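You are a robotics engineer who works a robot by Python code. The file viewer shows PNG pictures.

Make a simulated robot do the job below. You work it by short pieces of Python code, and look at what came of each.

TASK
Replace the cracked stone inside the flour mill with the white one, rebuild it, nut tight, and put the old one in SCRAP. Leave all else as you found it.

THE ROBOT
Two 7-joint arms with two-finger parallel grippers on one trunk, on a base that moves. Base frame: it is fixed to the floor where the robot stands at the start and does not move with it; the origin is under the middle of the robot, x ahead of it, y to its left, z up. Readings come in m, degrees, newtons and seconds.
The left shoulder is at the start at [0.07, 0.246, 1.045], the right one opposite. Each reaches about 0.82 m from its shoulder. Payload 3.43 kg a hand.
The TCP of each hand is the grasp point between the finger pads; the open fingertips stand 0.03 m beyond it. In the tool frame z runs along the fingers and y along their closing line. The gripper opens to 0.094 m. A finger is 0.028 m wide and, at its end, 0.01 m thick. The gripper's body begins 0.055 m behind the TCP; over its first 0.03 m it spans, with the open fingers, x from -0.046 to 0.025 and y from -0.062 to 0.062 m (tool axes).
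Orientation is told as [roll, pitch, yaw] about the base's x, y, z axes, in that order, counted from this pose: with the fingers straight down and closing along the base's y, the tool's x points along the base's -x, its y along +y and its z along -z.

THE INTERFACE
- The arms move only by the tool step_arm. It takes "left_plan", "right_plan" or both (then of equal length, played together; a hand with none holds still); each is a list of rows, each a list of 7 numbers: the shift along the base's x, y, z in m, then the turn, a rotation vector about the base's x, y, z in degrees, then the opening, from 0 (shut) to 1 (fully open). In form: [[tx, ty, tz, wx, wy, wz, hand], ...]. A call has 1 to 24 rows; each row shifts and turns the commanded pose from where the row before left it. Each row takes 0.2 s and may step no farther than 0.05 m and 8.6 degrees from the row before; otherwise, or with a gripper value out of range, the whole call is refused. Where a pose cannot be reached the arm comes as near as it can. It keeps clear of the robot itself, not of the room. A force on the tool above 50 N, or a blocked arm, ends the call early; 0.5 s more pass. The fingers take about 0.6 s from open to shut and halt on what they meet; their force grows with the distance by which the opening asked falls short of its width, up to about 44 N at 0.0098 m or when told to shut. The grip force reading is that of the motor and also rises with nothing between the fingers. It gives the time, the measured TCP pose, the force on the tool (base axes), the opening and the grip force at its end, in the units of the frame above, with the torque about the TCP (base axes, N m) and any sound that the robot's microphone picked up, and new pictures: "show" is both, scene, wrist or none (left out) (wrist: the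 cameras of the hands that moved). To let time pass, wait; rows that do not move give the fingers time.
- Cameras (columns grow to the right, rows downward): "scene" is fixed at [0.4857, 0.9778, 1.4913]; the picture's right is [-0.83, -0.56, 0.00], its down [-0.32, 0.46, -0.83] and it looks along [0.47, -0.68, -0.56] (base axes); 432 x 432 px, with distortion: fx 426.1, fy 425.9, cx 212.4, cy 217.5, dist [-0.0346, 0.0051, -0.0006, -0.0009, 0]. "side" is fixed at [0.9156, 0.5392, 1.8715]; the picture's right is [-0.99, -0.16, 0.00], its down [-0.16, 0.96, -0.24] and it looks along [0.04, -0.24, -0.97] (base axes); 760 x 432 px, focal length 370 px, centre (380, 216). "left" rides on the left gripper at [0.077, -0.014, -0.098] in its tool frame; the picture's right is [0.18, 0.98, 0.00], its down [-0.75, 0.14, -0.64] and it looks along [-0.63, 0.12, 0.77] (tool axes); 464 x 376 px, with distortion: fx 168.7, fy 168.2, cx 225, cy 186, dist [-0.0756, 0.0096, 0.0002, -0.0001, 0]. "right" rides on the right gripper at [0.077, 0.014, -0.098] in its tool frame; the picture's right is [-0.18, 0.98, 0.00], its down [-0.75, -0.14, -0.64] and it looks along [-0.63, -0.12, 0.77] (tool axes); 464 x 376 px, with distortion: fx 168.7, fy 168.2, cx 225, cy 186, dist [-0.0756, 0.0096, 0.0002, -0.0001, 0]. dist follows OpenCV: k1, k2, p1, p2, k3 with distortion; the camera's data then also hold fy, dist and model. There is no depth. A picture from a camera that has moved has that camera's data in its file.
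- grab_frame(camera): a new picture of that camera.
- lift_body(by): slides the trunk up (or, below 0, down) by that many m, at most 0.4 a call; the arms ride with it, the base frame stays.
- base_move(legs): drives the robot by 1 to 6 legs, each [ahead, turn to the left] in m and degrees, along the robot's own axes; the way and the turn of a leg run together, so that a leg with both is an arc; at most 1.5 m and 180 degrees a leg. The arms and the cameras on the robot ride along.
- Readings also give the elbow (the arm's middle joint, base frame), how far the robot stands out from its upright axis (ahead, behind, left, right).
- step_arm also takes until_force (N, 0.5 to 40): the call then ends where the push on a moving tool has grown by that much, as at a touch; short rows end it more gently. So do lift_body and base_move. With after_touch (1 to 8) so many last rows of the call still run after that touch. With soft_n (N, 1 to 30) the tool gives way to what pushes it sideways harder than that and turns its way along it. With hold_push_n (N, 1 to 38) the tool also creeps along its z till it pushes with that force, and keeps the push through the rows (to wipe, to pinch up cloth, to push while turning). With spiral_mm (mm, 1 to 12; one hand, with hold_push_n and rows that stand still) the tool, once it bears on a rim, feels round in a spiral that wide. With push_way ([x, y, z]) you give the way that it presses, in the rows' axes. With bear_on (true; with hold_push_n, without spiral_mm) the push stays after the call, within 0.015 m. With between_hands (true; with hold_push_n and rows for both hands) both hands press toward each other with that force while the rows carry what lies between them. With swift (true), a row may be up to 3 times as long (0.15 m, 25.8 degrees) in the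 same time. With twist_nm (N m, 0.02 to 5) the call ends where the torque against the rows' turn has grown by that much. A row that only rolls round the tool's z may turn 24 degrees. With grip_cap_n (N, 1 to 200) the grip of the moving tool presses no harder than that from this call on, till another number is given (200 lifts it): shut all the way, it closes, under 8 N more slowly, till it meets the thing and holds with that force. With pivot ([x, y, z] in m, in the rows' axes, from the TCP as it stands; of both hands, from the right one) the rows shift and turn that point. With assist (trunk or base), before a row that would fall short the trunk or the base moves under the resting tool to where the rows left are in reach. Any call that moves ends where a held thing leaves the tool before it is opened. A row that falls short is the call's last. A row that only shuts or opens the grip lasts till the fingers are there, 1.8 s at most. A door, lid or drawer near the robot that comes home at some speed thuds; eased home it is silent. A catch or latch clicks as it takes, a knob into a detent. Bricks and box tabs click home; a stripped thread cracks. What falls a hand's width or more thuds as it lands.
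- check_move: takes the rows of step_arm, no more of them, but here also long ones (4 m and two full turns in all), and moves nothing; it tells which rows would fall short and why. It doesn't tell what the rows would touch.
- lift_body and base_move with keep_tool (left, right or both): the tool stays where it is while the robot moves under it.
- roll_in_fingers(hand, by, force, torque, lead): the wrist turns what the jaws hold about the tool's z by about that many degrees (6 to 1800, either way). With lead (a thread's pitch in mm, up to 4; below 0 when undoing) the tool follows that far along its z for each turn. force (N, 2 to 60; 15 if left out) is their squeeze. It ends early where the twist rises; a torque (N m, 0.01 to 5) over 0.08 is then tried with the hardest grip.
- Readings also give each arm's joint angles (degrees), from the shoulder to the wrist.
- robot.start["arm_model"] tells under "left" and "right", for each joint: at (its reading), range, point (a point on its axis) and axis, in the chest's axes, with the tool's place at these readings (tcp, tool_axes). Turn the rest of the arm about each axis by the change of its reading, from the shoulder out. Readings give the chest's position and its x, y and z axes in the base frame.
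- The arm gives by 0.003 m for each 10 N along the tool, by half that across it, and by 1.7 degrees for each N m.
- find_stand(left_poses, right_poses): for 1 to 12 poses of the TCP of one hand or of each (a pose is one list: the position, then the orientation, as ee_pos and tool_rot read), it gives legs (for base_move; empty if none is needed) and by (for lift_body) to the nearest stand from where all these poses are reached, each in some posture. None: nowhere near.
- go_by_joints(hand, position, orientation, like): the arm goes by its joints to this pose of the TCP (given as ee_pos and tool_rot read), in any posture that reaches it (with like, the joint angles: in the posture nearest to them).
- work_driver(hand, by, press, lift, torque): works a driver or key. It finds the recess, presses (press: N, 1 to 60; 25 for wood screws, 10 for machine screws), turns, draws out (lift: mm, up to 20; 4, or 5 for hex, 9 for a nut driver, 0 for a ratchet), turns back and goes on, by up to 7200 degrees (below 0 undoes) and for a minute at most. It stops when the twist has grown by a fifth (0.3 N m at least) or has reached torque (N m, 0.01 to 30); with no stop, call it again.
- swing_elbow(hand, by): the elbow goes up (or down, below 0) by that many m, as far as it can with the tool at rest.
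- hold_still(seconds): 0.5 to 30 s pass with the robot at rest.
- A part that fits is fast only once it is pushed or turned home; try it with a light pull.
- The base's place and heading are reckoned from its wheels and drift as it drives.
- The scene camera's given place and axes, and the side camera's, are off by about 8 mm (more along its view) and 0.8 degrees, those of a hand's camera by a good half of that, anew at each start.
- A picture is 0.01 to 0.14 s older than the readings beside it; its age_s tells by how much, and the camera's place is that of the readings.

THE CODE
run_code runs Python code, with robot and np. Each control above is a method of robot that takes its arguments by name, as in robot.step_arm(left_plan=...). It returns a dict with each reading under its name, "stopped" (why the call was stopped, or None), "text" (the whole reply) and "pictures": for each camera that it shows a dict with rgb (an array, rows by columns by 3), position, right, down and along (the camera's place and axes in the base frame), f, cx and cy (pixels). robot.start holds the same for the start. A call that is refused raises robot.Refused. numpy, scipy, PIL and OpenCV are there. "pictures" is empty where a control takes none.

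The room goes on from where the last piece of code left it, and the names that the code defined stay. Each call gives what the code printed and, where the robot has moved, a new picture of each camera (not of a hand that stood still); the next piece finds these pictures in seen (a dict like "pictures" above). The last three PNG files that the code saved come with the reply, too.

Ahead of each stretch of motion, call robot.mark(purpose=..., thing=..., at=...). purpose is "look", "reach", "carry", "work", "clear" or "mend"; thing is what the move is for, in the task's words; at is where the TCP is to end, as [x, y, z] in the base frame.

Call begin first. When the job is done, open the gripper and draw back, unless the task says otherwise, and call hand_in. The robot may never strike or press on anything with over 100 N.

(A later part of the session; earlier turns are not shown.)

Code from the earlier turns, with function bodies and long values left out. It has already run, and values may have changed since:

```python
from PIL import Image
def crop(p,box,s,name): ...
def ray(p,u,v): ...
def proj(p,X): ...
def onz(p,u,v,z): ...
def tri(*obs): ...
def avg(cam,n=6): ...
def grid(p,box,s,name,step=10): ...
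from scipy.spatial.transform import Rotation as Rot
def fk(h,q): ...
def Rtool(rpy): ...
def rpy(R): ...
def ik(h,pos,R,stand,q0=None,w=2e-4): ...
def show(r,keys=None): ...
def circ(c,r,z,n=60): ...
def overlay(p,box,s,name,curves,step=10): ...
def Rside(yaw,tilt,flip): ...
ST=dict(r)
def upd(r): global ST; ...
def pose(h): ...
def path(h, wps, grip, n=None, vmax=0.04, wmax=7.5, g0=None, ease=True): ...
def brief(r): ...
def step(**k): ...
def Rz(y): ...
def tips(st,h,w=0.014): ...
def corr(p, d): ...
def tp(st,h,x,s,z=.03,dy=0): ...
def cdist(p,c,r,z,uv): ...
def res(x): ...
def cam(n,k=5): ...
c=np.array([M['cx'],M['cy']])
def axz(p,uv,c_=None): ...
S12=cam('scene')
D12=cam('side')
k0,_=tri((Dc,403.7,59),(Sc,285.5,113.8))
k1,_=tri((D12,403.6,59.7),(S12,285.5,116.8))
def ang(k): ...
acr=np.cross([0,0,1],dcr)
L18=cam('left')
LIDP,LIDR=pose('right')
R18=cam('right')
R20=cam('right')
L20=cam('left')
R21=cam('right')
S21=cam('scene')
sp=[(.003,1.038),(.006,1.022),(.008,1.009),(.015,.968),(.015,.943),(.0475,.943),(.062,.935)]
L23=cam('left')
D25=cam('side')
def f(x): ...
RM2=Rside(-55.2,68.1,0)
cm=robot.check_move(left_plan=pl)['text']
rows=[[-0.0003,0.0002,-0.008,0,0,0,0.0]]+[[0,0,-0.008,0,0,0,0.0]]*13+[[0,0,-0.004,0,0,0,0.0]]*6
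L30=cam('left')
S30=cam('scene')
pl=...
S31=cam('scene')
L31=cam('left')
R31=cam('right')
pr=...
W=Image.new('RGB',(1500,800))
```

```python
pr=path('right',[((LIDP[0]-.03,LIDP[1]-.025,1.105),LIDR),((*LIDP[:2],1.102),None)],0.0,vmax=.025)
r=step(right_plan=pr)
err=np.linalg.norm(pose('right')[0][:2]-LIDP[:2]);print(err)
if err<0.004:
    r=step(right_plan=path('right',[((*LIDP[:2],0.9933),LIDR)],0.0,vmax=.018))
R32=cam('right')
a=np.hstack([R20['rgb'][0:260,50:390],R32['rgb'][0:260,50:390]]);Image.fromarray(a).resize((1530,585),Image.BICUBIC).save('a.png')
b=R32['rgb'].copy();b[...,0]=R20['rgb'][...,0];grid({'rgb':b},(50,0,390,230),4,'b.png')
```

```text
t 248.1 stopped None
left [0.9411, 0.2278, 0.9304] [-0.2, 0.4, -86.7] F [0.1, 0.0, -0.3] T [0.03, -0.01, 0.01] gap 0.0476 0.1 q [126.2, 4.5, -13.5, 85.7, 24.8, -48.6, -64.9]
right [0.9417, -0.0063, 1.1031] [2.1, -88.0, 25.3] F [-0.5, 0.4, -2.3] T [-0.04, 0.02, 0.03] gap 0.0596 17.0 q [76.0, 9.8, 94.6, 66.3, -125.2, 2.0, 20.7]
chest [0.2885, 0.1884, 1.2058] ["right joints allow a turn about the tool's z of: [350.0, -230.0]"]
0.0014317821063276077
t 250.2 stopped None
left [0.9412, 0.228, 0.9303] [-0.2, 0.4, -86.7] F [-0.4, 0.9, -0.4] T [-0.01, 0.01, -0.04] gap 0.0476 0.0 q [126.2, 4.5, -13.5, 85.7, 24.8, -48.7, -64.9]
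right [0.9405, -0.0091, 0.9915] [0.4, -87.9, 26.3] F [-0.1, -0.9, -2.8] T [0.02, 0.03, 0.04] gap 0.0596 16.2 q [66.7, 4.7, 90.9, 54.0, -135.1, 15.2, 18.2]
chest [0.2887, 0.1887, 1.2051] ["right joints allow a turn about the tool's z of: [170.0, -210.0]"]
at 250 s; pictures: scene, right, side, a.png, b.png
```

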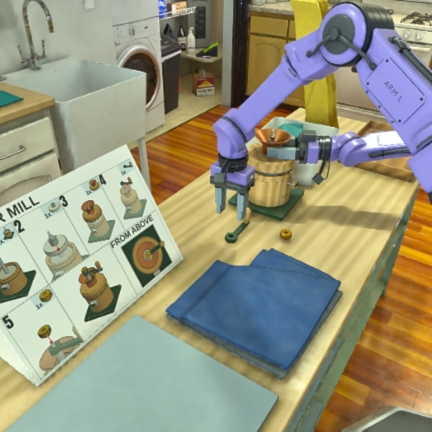

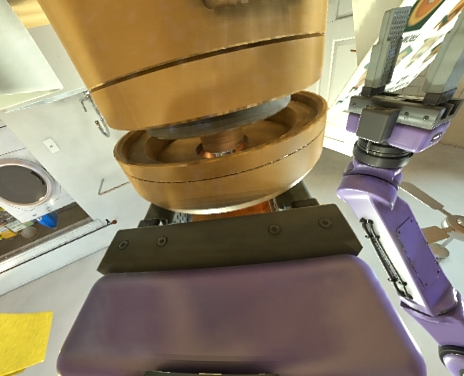

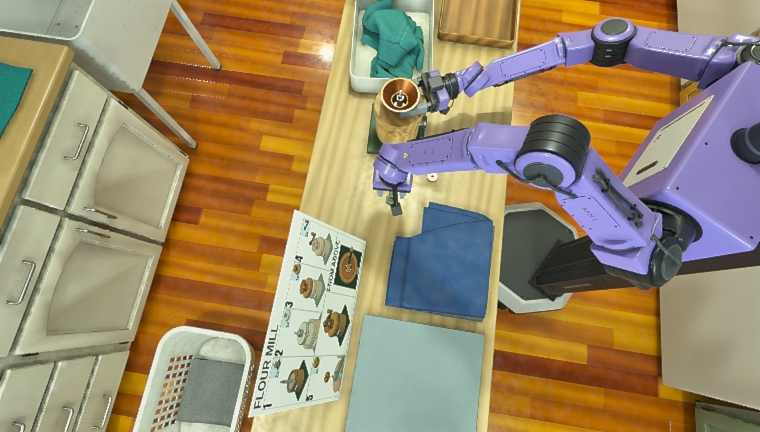

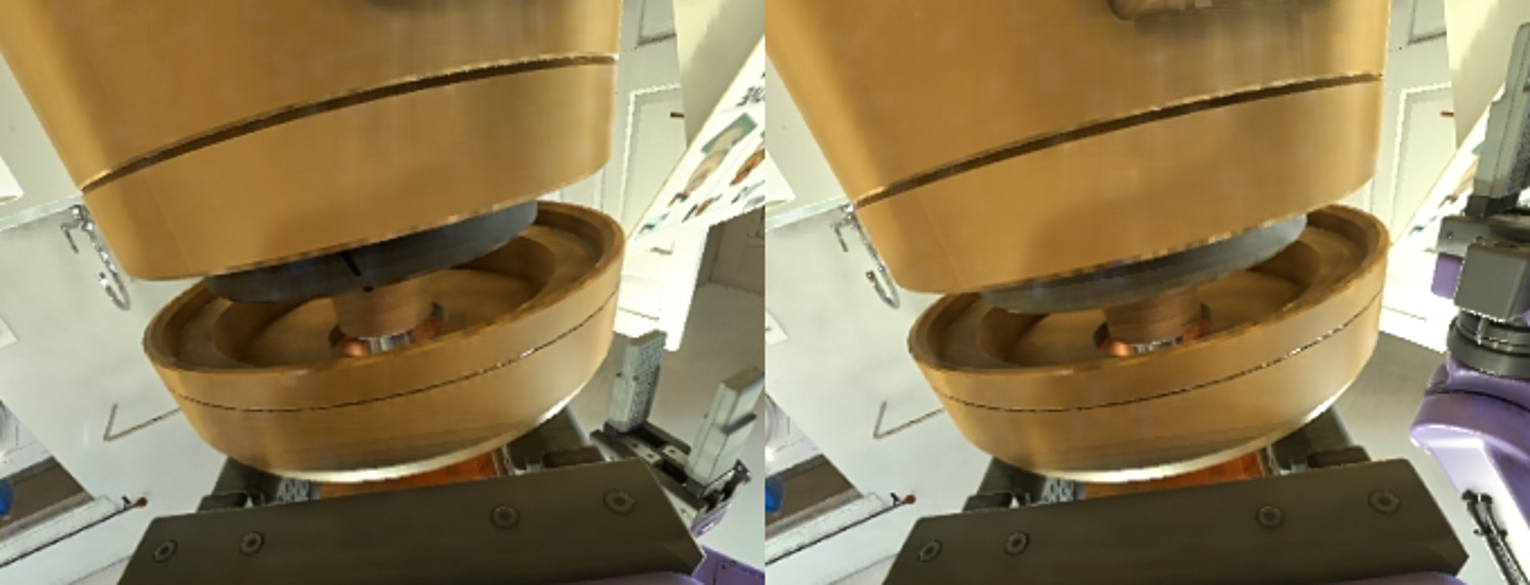

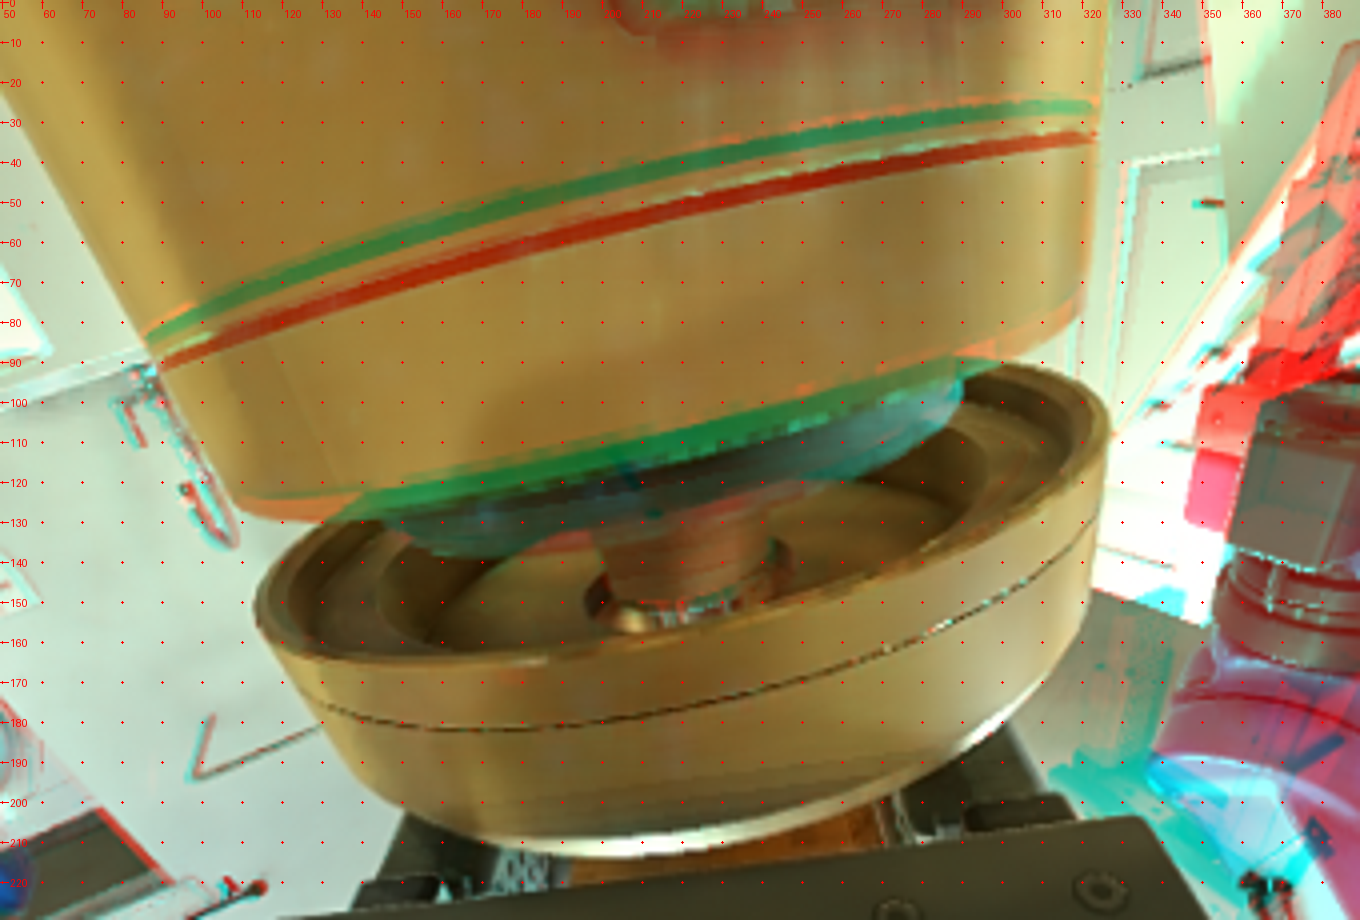

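```python
rows=[[0.0003,0.0003,-0.004,0,0,0,0.0]]*2+[[0,0,-0.003,0,0,0,0.0]]*7
r=step(right_plan=rows,until_force=7)
R33=cam('right')
a=np.hstack([R18['rgb'][0:260,50:390],R33['rgb'][0:260,50:390]]);Image.fromarray(a).resize((1530,585),Image.BICUBIC).save('a.png')
b=R33['rgb'].copy();b[...,0]=R18['rgb'][...,0];grid({'rgb':b},(50,0,390,230),4,'b.png')
```

```text
t 252.7 stopped stopped in row 9 (right hand): the force on the tool changed by as much as was asked; the commanded pose now lies on the row's line, as far along as the tool got
left [0.9407, 0.2281, 0.9306] [-0.2, 0.4, -86.7] F [-0.3, 0.9, -1.1] T [0.01, 0.01, 0.01] gap 0.0476 0.1 q [126.2, 4.6, -13.5, 85.7, 24.8, -48.7, -64.8]
right [0.9415, -0.0081, 0.9699] [0.0, -87.9, 26.8] F [1.7, 1.7, 1.3] T [-0.22, 0.0, -0.78] gap 0.0597 16.9 q [66.1, 2.3, 88.0, 49.1, -135.4, 19.4, 17.7]
chest [0.288, 0.189, 1.2062] ["right joints allow a turn about the tool's z of: [170.0, -200.0]", "stopped in row 9 (right hand): the force on the tool changed by as much as was asked; the commanded pose now lies on the row's line, as far along as the tool got"]
at 253 s; pictures: scene, right, side, a.png, b.png
```

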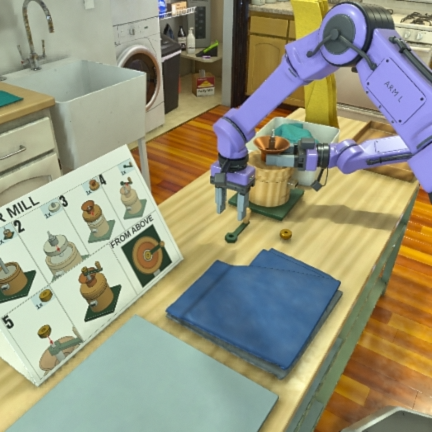

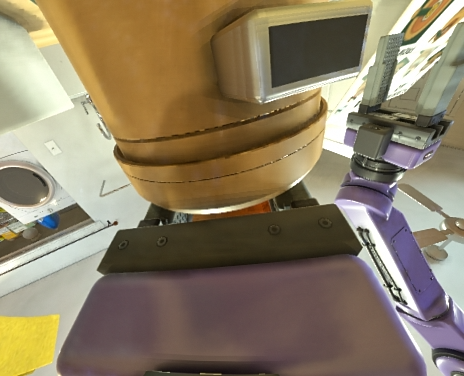

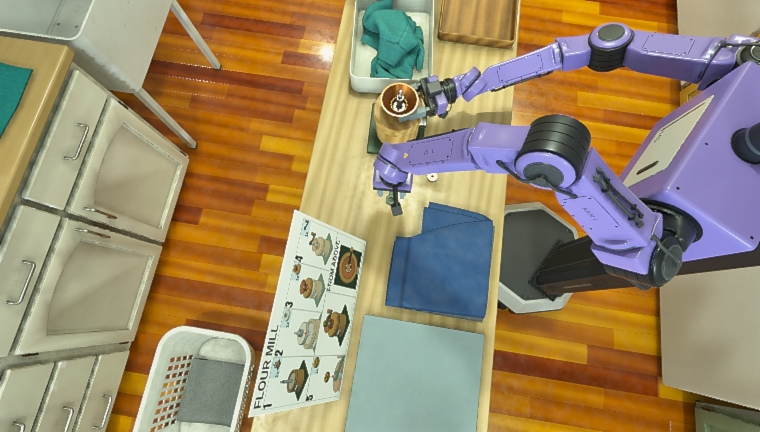

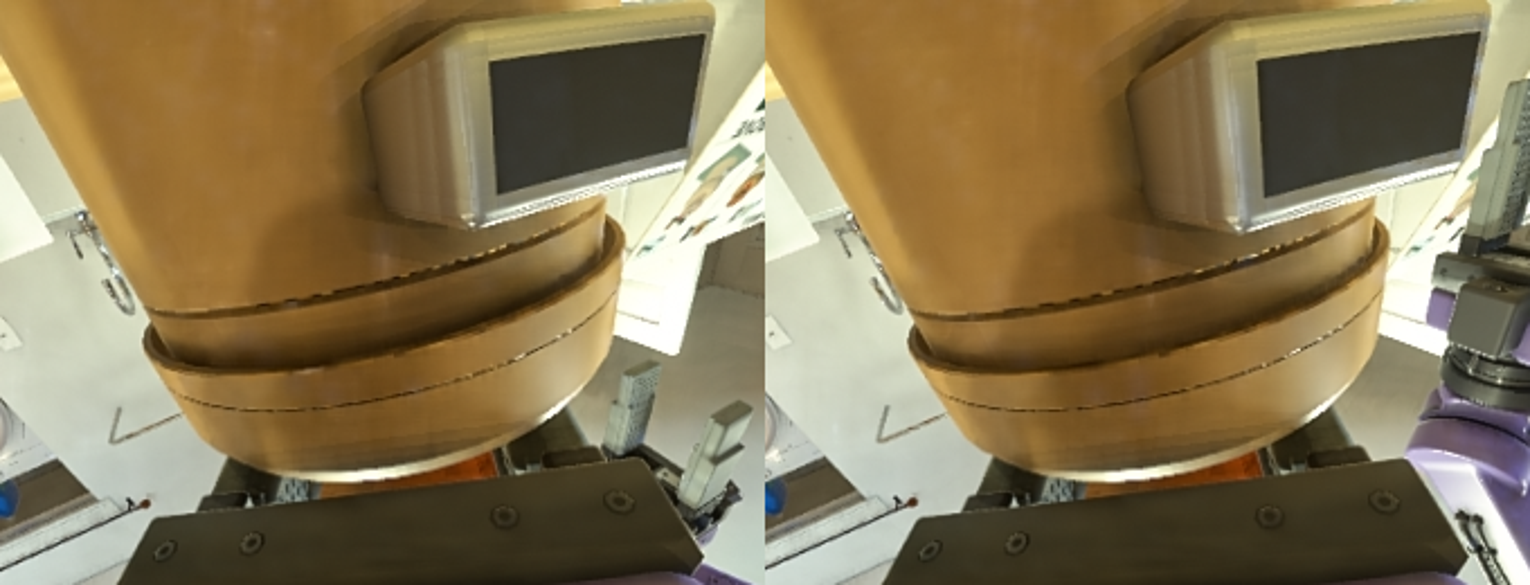

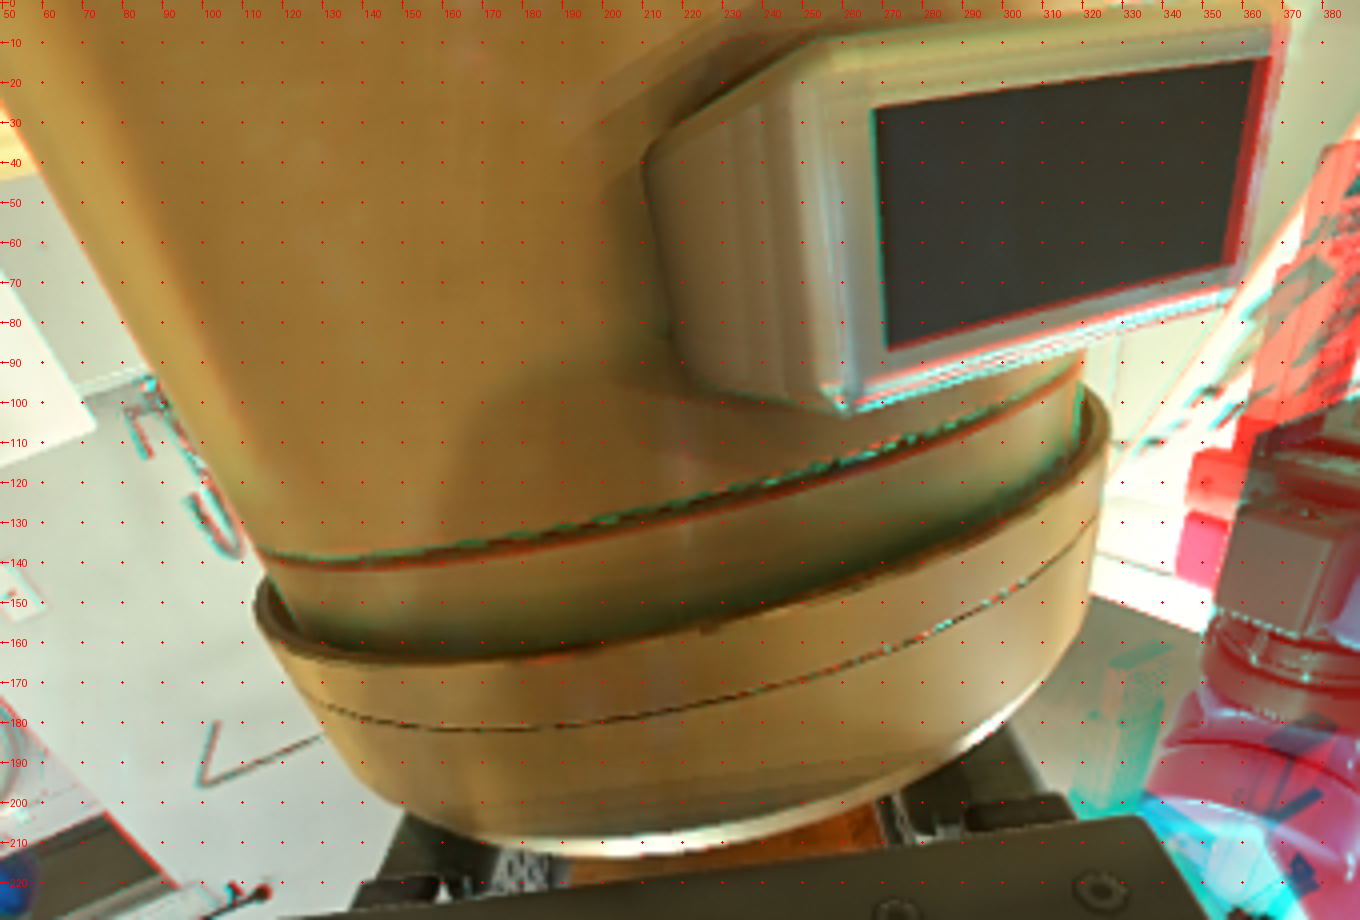

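```python
grid(S21,(218,200,260,250),16,'a.png',5);grid(D25,(378,160,406,210),16,'b.png',5);grid(L20,(200,60,245,140),11,'c.png',5)
```

```text
at 253 s; pictures: a.png, b.png, c.png
```

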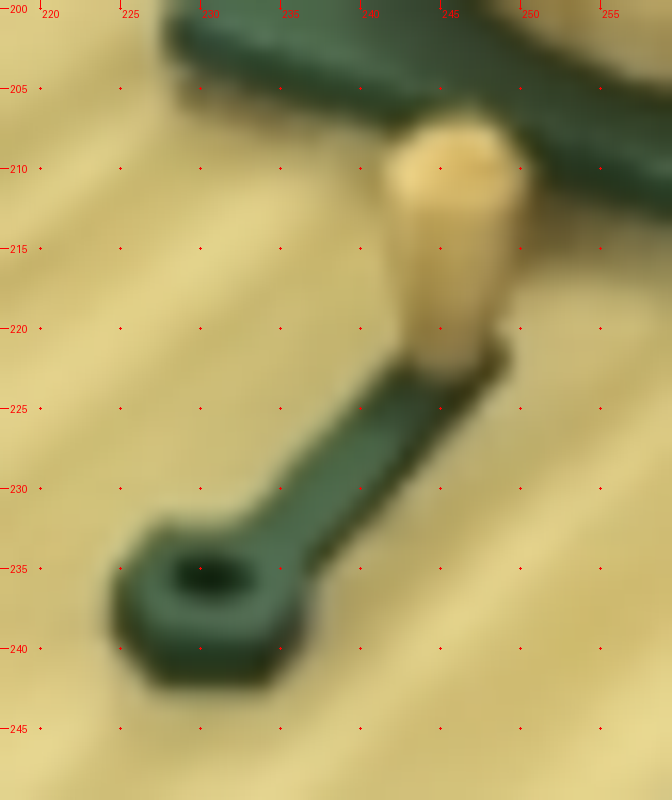

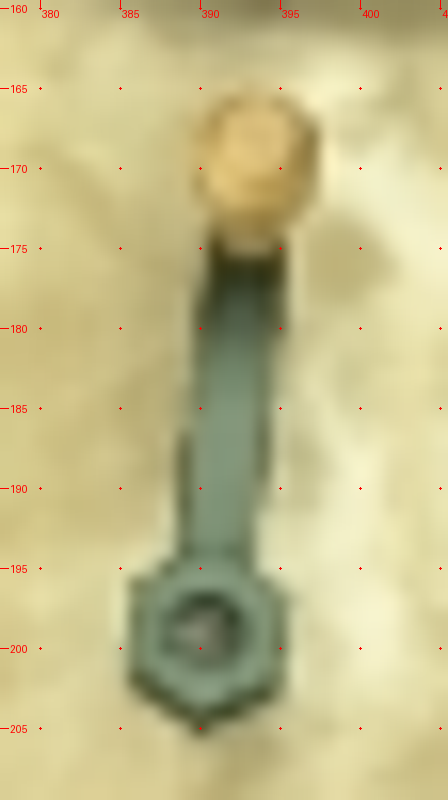

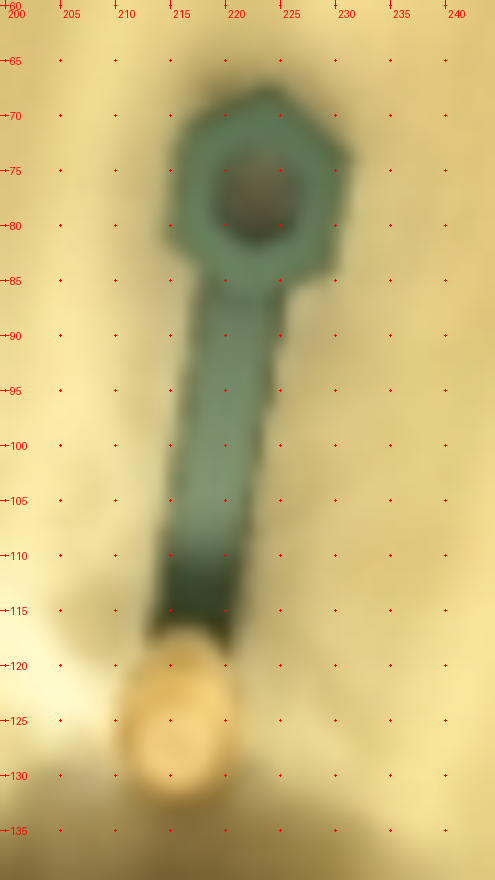

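```python
h1=tri((S21,230.8,235.6),(D25,390.4,199),(L20,223,77.2),(L31,222.5,131.5),(L18,222.3,163.7));print(h1)
k2=tri((S21,246.2,209),(D25,393.3,168.3),(L20,215.5,127.5),(L31,212.3,199.5));print(k2)
h1f=tri((S21,230.8,235.6),(D25,390.4,199))[0];k2f=tri((S21,246.2,209),(D25,393.3,168.3))[0];print(h1f,k2f)
h0=tri((S12,272.2,134.6),(D12,400.1,94))[0];print('on shaft, sagging',h0,k1)
def el(h,k): d=k-h;return round(np.degrees(np.arctan2(d[2],np.hypot(*d[:2]))),1),round(np.degrees(np.arctan2(d[1],d[0])),1),round(np.linalg.norm(d),4)
print('level',el(np.array([*c,1.0235]),k0),'sag',el(h0,k1),'table',el(h1[0],k2[0]),el(h1f,k2f))
print(onz(L31,222.5,131.5,h1[0][2]),onz(L18,222.3,163.7,h1[0][2]))
```

```text
(array([0.9394, 0.2258, 0.8339]), [0.0013, 0.0018, 0.0008, 0.0014, 0.001])
(array([0.9452, 0.1426, 0.8669]), [0.0017, 0.0012, 0.0006, 0.0018])
[0.9401 0.2237 0.8331] [0.9456 0.1416 0.8676]
on shaft, sagging [0.9566 0.0017 1.0255] [ 0.9619 -0.0837  1.047 ]
level (np.float64(23.1), np.float64(-87.0), np.float64(0.0865)) sag (np.float64(14.1), np.float64(-86.4), np.float64(0.0882)) table (np.float64(21.6), np.float64(-86.0), np.float64(0.0897)) (np.float64(22.7), np.float64(-86.2), np.float64(0.0892))
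[0.93880393 0.2271518  0.8339    ] [0.93863823 0.22660127 0.8339    ]
at 253 s; pictures: none, as the robot has not moved
```

```python
robot.mark(purpose='clear',thing='hopper lid',at=[0.833,-0.064,1.06])
r=step(right_plan=[[0,0,0,0,0,0,0.88]]*2)
p0=pose('right')[0];uu=np.array([np.cos(np.radians(27)),np.sin(np.radians(27)),0])
pr=path('right',[(p0-0.02*uu+[0,0,.002],None),(p0-0.085*uu+[0,0,.006],None),((0.833,-0.064,1.06),Rside(26,4,0))],0.88,vmax=.025)
robot.mark(purpose='reach',thing='crank',at=[0.939,0.2262,0.854])
pl=path('left',[((0.939,0.2262,0.90),Rz(-86.3)),((0.939,0.2262,0.8555),None)],0.46,n=len(pr))
r=step(left_plan=pl,right_plan=pr)
L34=cam('left');R34=cam('right')
grid(L34,(180,115,270,215),9,'a.png',5);grid(R34,(170,0,300,130),8,'b.png',5)
```

```text
t 254.4 stopped None
left [0.9407, 0.2281, 0.9307] [-0.2, 0.4, -86.7] F [-0.1, -0.2, 1.0] T [0.01, -0.02, -0.02] gap 0.0476 0.0 q [126.2, 4.5, -13.5, 85.7, 24.8, -48.7, -64.9]
right [0.9417, -0.008, 0.97] [0.1, -88.0, 26.7] F [0.2, 0.0, 2.4] T [0.07, -0.08, -0.05] gap 0.0828 0.1 q [66.0, 2.2, 88.1, 49.0, -135.4, 19.5, 17.6]
chest [0.288, 0.189, 1.2064] ["right joints allow a turn about the tool's z of: [170.0, -200.0]"]
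t 256.7 stopped None
left [0.9378, 0.2266, 0.8552] [-0.1, -0.1, -86.1] F [-0.4, 0.0, 0.0] T [0.0, -0.02, 0.01] gap 0.0433 0.0 q [115.3, 6.4, -11.1, 80.8, 23.6, -41.0, -66.9]
right [0.8328, -0.0633, 1.06] [-0.7, -85.8, 27.1] F [0.7, 0.2, 0.2] T [0.03, 0.0, 0.06] gap 0.0828 0.1 q [55.0, 31.5, 111.6, 95.6, -125.1, -9.7, 10.8]
chest [0.2882, 0.1888, 1.2063] ["left joints allow a turn about the tool's z of: [150.0, -260.0]", "right joints allow a turn about the tool's z of: [190.0, -220.0]"]
at 257 s; pictures: scene, right, left, side, a.png, b.png
```

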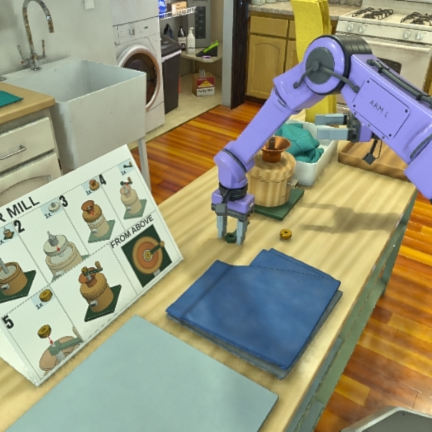

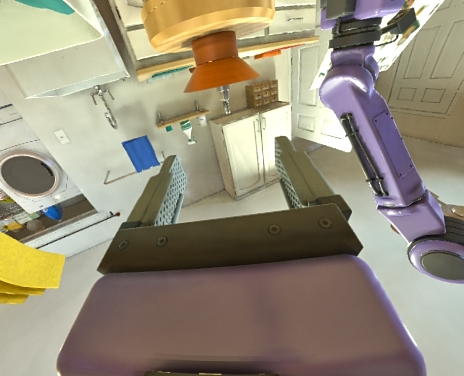

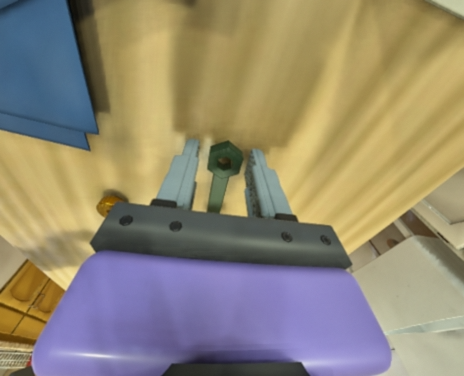

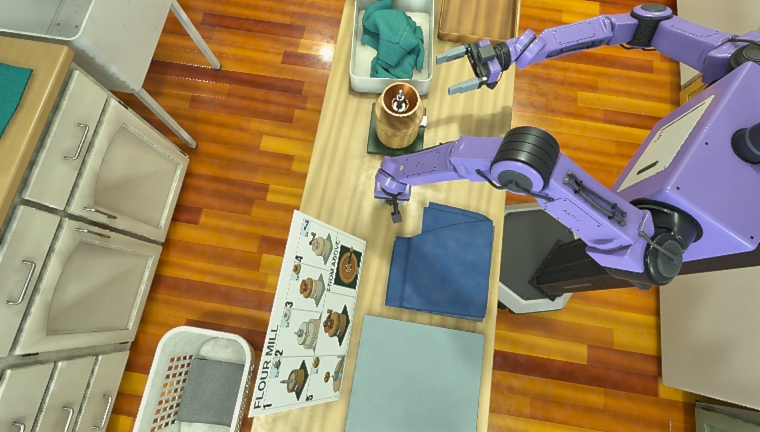

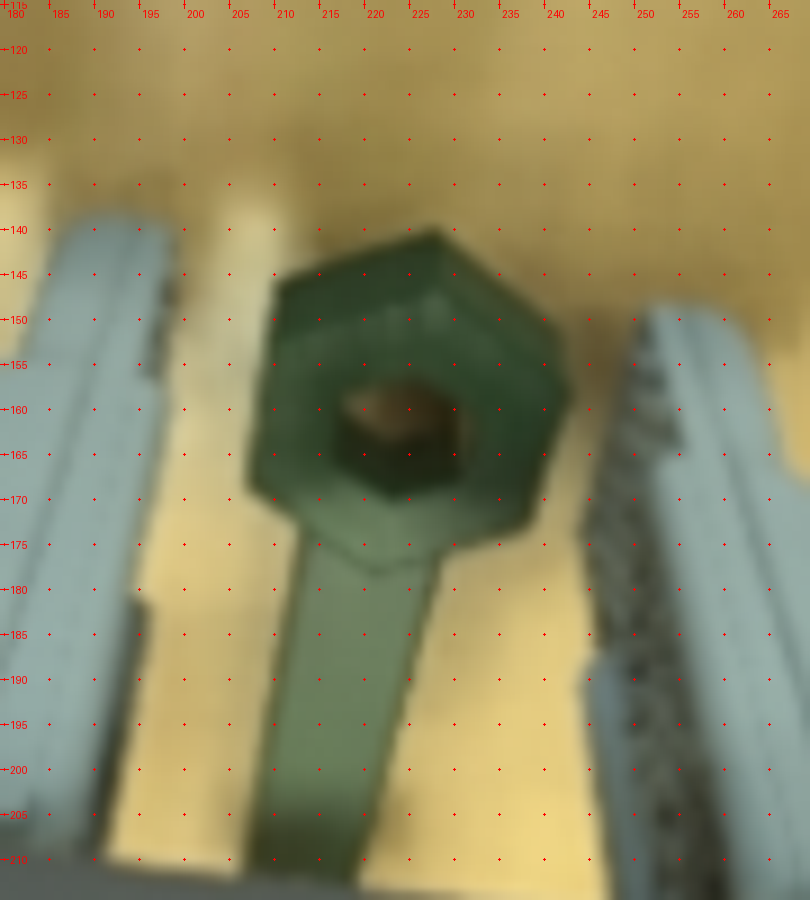

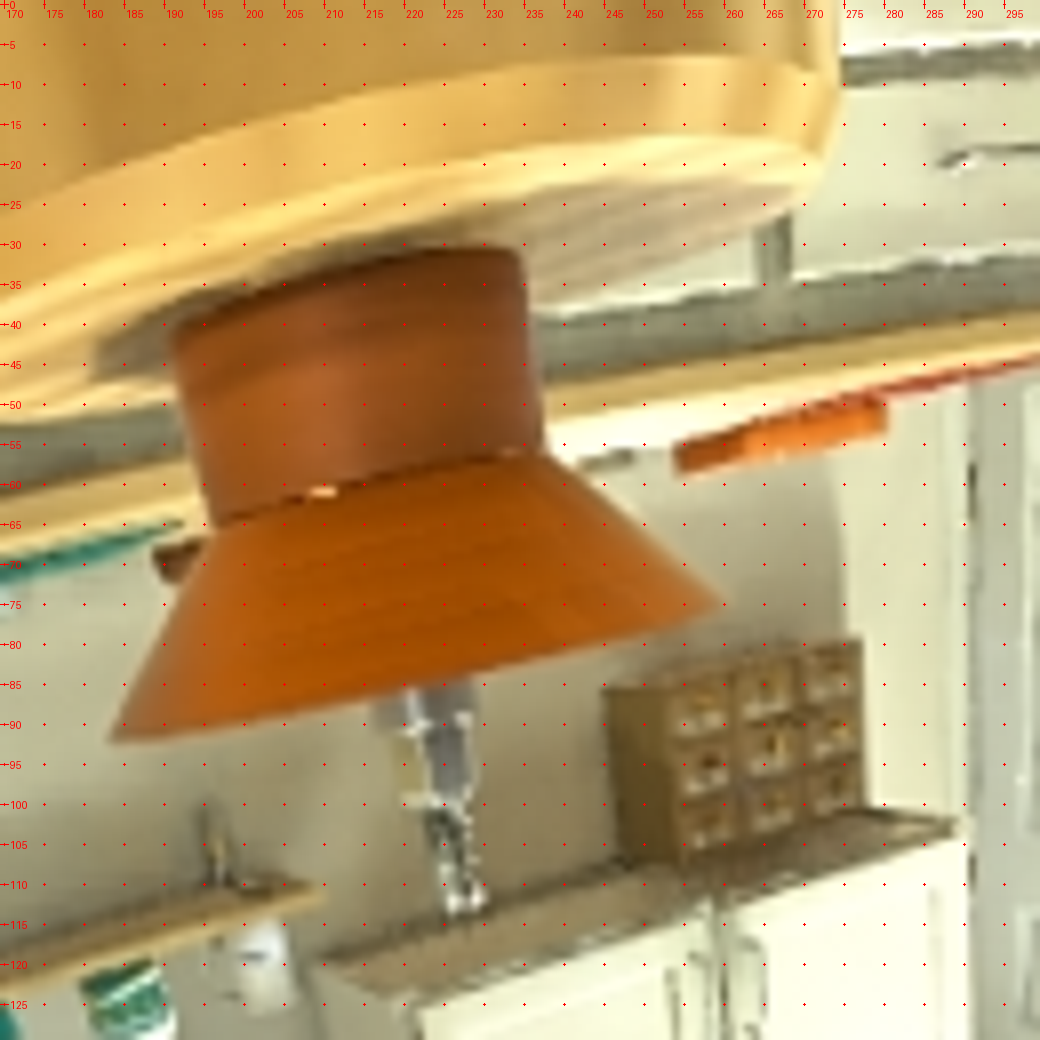

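```python
r=step(left_plan=[[0.0008,0,-0.0012,0,0,0,0.40],[0,0,0,0,0,0,0.0],[0,0,0,0,0,0,0.0]],grip_cap_n=35)
L35=cam('left');ST35=dict(ST)
robot.mark(purpose='carry',thing='crank',at=[*c,1.043])
RC=Rot.from_rotvec(np.radians(-1.2)*acr).as_matrix()@Rz(-86.7)
pl=path('left',[((0.939,0.226,1.0),None),((0.945,0.19,1.085),RC),((c[0],c[1]+.0005,1.095),None),((c[0],c[1]+.0005,1.078),None)],0.0)
print(robot.check_move(left_plan=pl)['text'])
r=step(left_plan=pl)
L36=cam('left');R36=cam('right');S36=cam('scene');ST36=dict(ST)
W=Image.new('RGB',(1440,880));W.paste(grid(L35,(180,105,270,215),8,None,5),(0,0));W.paste(grid(L36,(180,105,270,215),8,None,5),(720,0));W.save('a.png')
grid(R36,(150,70,280,170),9,'b.png',5);grid(S36,(250,95,300,155),14,'c.png',5)
```

```text
t 257.8 stopped None
left [0.9403, 0.2265, 0.8545] [-0.1, -0.1, -86.1] F [0.5, 0.7, 0.4] T [-0.02, -0.05, -0.04] gap 0.0291 33.6 q [115.0, 6.6, -11.0, 80.3, 23.5, -41.2, -66.9]
right [0.8329, -0.0636, 1.0586] [-1.5, -85.8, 27.7] F [0.3, 0.9, 0.5] T [0.04, 0.01, 0.0] gap 0.0828 0.1 q [54.7, 31.4, 111.8, 95.6, -125.3, -9.8, 10.8]
chest [0.2881, 0.1889, 1.2064] ["left joints allow a turn about the tool's z of: [150.0, -260.0]"]
every row is in reach
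t 260.9 stopped None
left [0.9567, 0.0016, 1.0781] [0.1, -1.0, -86.9] F [0.6, 0.4, -1.3] T [0.07, 0.01, -0.01] gap 0.0291 33.2 q [116.5, -8.9, -3.7, 38.1, 35.9, -92.8, -24.8]
right [0.8333, -0.0635, 1.0584] [-1.4, -85.7, 27.7] F [-0.4, 0.0, 0.7] T [-0.01, 0.0, 0.01] gap 0.0828 0.1 q [54.8, 31.4, 111.7, 95.5, -125.3, -9.6, 10.7]
chest [0.2879, 0.1895, 1.2045] ["left joints allow a turn about the tool's z of: [160.0, -200.0]"]
at 261 s; pictures: scene, left, side, a.png, b.png, c.png
```

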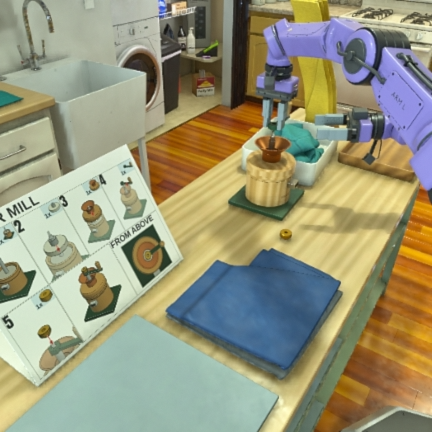

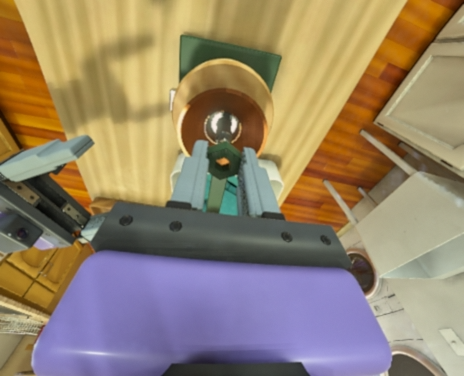

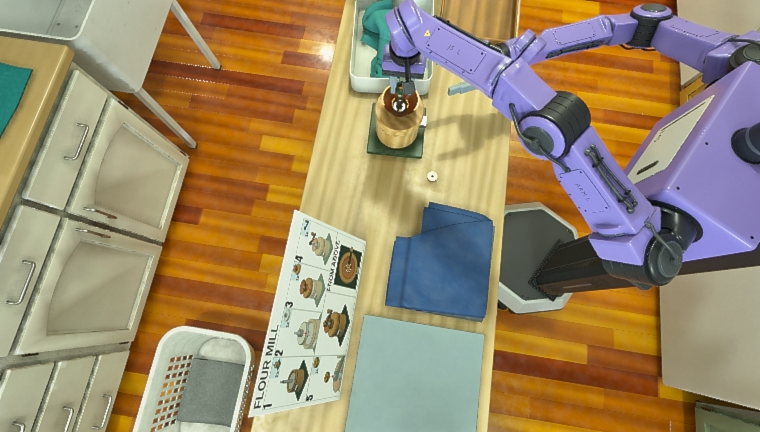

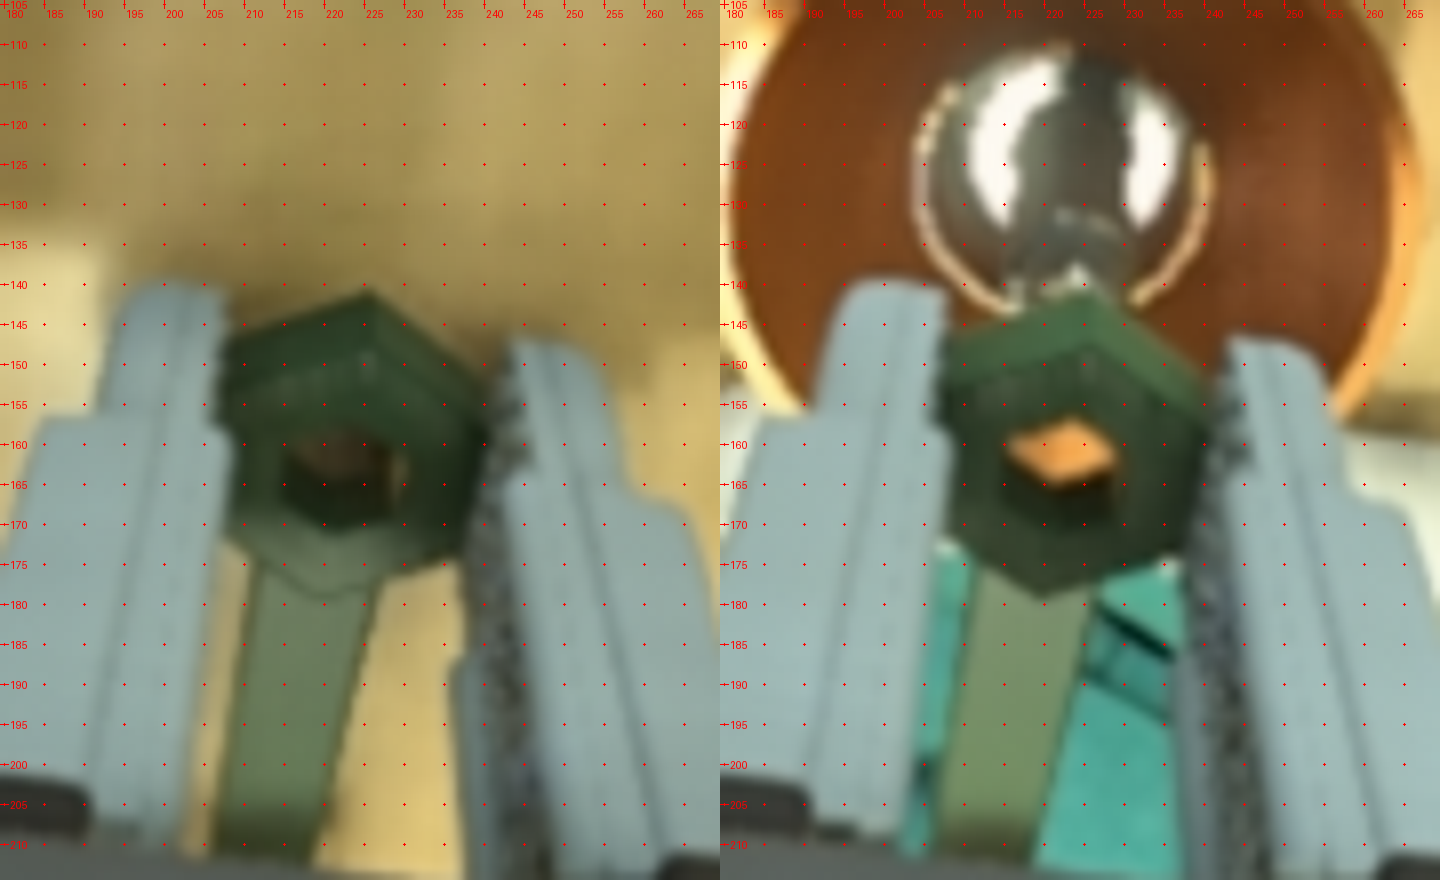

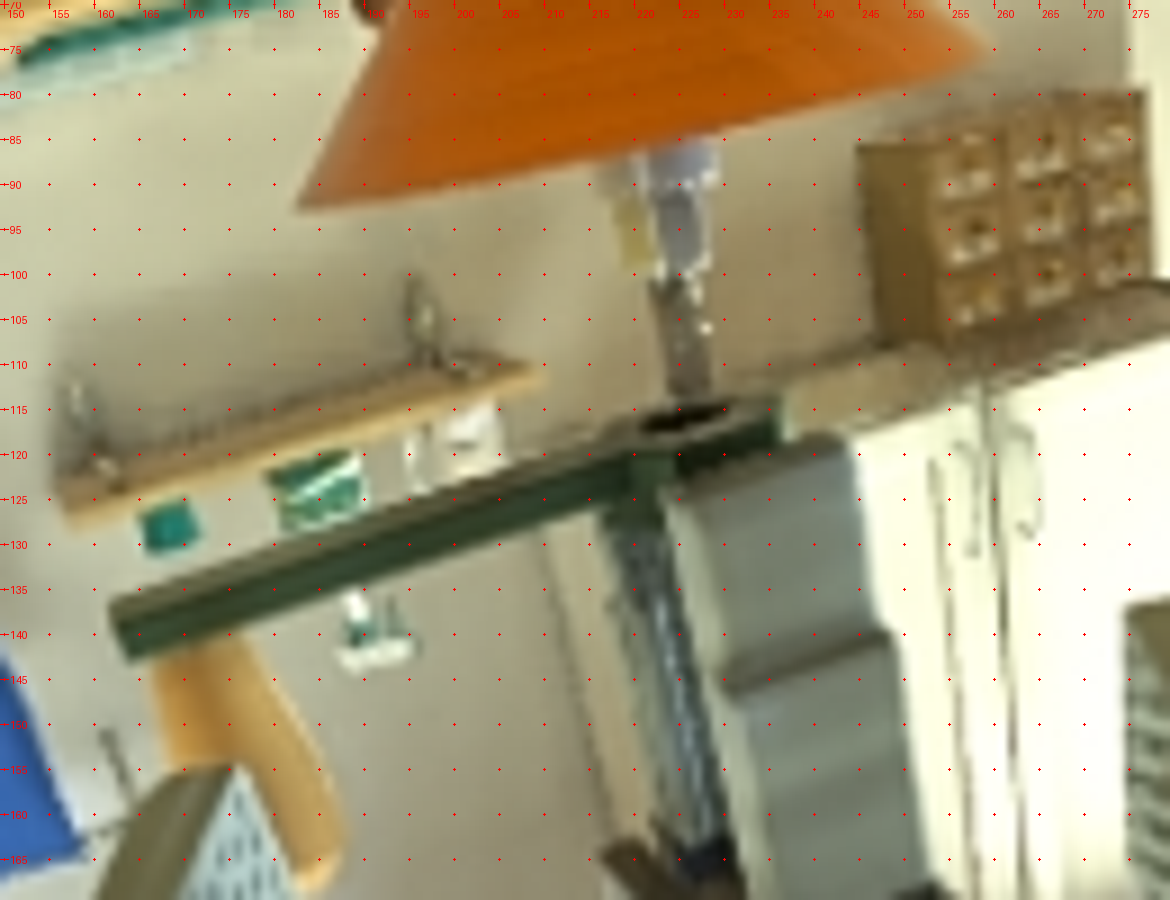

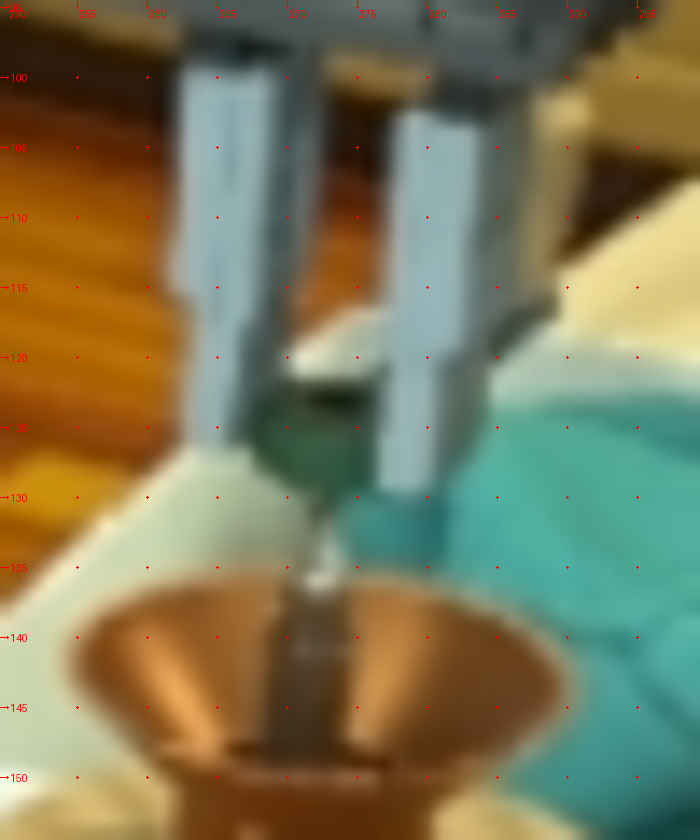

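```python
st=tri((R36,226.0,113.2),(S36,272.7,129.6));print('stud',st)
so=tri((R36,225.7,116),(L36,222.5,158));print('socket bottom',so)
print('socket top by height',onz(L36,221.7,164,so[0][2]+.012))
print('shaft in L36',axz(L36,(223.7,138)),proj(L36,[[*c,1.0115],[*c,1.0225],[*c,1.039],[*c,1.045],[*c,1.057]]).round(1))
print('shaft in R36',proj(R36,[[*c,1.0115],[*c,1.0225],[*c,1.039],[*c,1.045]]).round(1))
def onplane(p,uv,X0,n):
    o,d=ray(p,*uv);return (o+d*((X0-o)@n)/(d@n)).round(4)
X0=np.array([*c,1])-0.007*acr
a,b=onplane(R36,(163,138.7),X0,acr),onplane(R36,(215,121),X0,acr);print(a,b,np.degrees(np.arctan2(a[2]-b[2],np.linalg.norm((a-b)[:2]))))
```

```text
stud (array([0.9564, 0.0011, 1.0409]), [0.0013, 0.0013])
socket bottom (array([9.5660e-01, 2.0000e-04, 1.0451e+00]), [0.0009, 0.0009])
socket top by height [0.95542666 0.0027295  1.0571    ]
shaft in L36 [0.9573 0.0013 1.0042] [[223.3 141.1]
 [223.3 146.1]
 [223.2 154.6]
 [223.1 158.1]
 [223.  165.7]]
shaft in R36 [[221.7  88.6]
 [223.4  97.7]
 [225.8 110.7]
 [226.7 115.2]]
[ 0.9551 -0.0892  1.0476] [ 0.9511 -0.0192  1.0461] 1.2255801270474498
at 261 s; pictures: none, as the robot has not moved
```

```python
rows=[[0.0011,0.0007,-0.004,0,0,0,0.0]]+[[0,0,-0.004,0,0,0,0.0]]*3+[[0,0,-0.003,0,0,0,0.0]]*8
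r=step(left_plan=rows,until_force=5)
L37=cam('left');R37=cam('right')
grid(L37,(180,115,270,215),9,'a.png',5);grid(R37,(150,60,280,160),9,'b.png',5)
```

```text
t 263.8 stopped stopped in row 12 (left hand): the force on the tool changed by as much as was asked; the commanded pose now lies on the row's line, as far along as the tool got
left [0.9564, 0.0024, 1.0463] [0.1, -0.8, -87.0] F [-1.1, 1.7, 0.0] T [0.15, 0.01, -0.03] gap 0.0291 33.4 q [114.3, -9.1, -4.2, 39.8, 34.2, -88.0, -27.1]
right [0.8329, -0.0635, 1.0585] [-1.6, -85.8, 27.8] F [0.2, -0.3, -1.0] T [-0.01, 0.01, -0.01] gap 0.0828 0.0 q [54.8, 31.4, 111.7, 95.5, -125.2, -9.6, 10.7]
chest [0.2875, 0.1896, 1.2044] ["left joints allow a turn about the tool's z of: [160.0, -200.0]", "stopped in row 12 (left hand): the force on the tool changed by as much as was asked; the commanded pose now lies on the row's line, as far along as the tool got"]
at 264 s; pictures: scene, left, side, a.png, b.png
```

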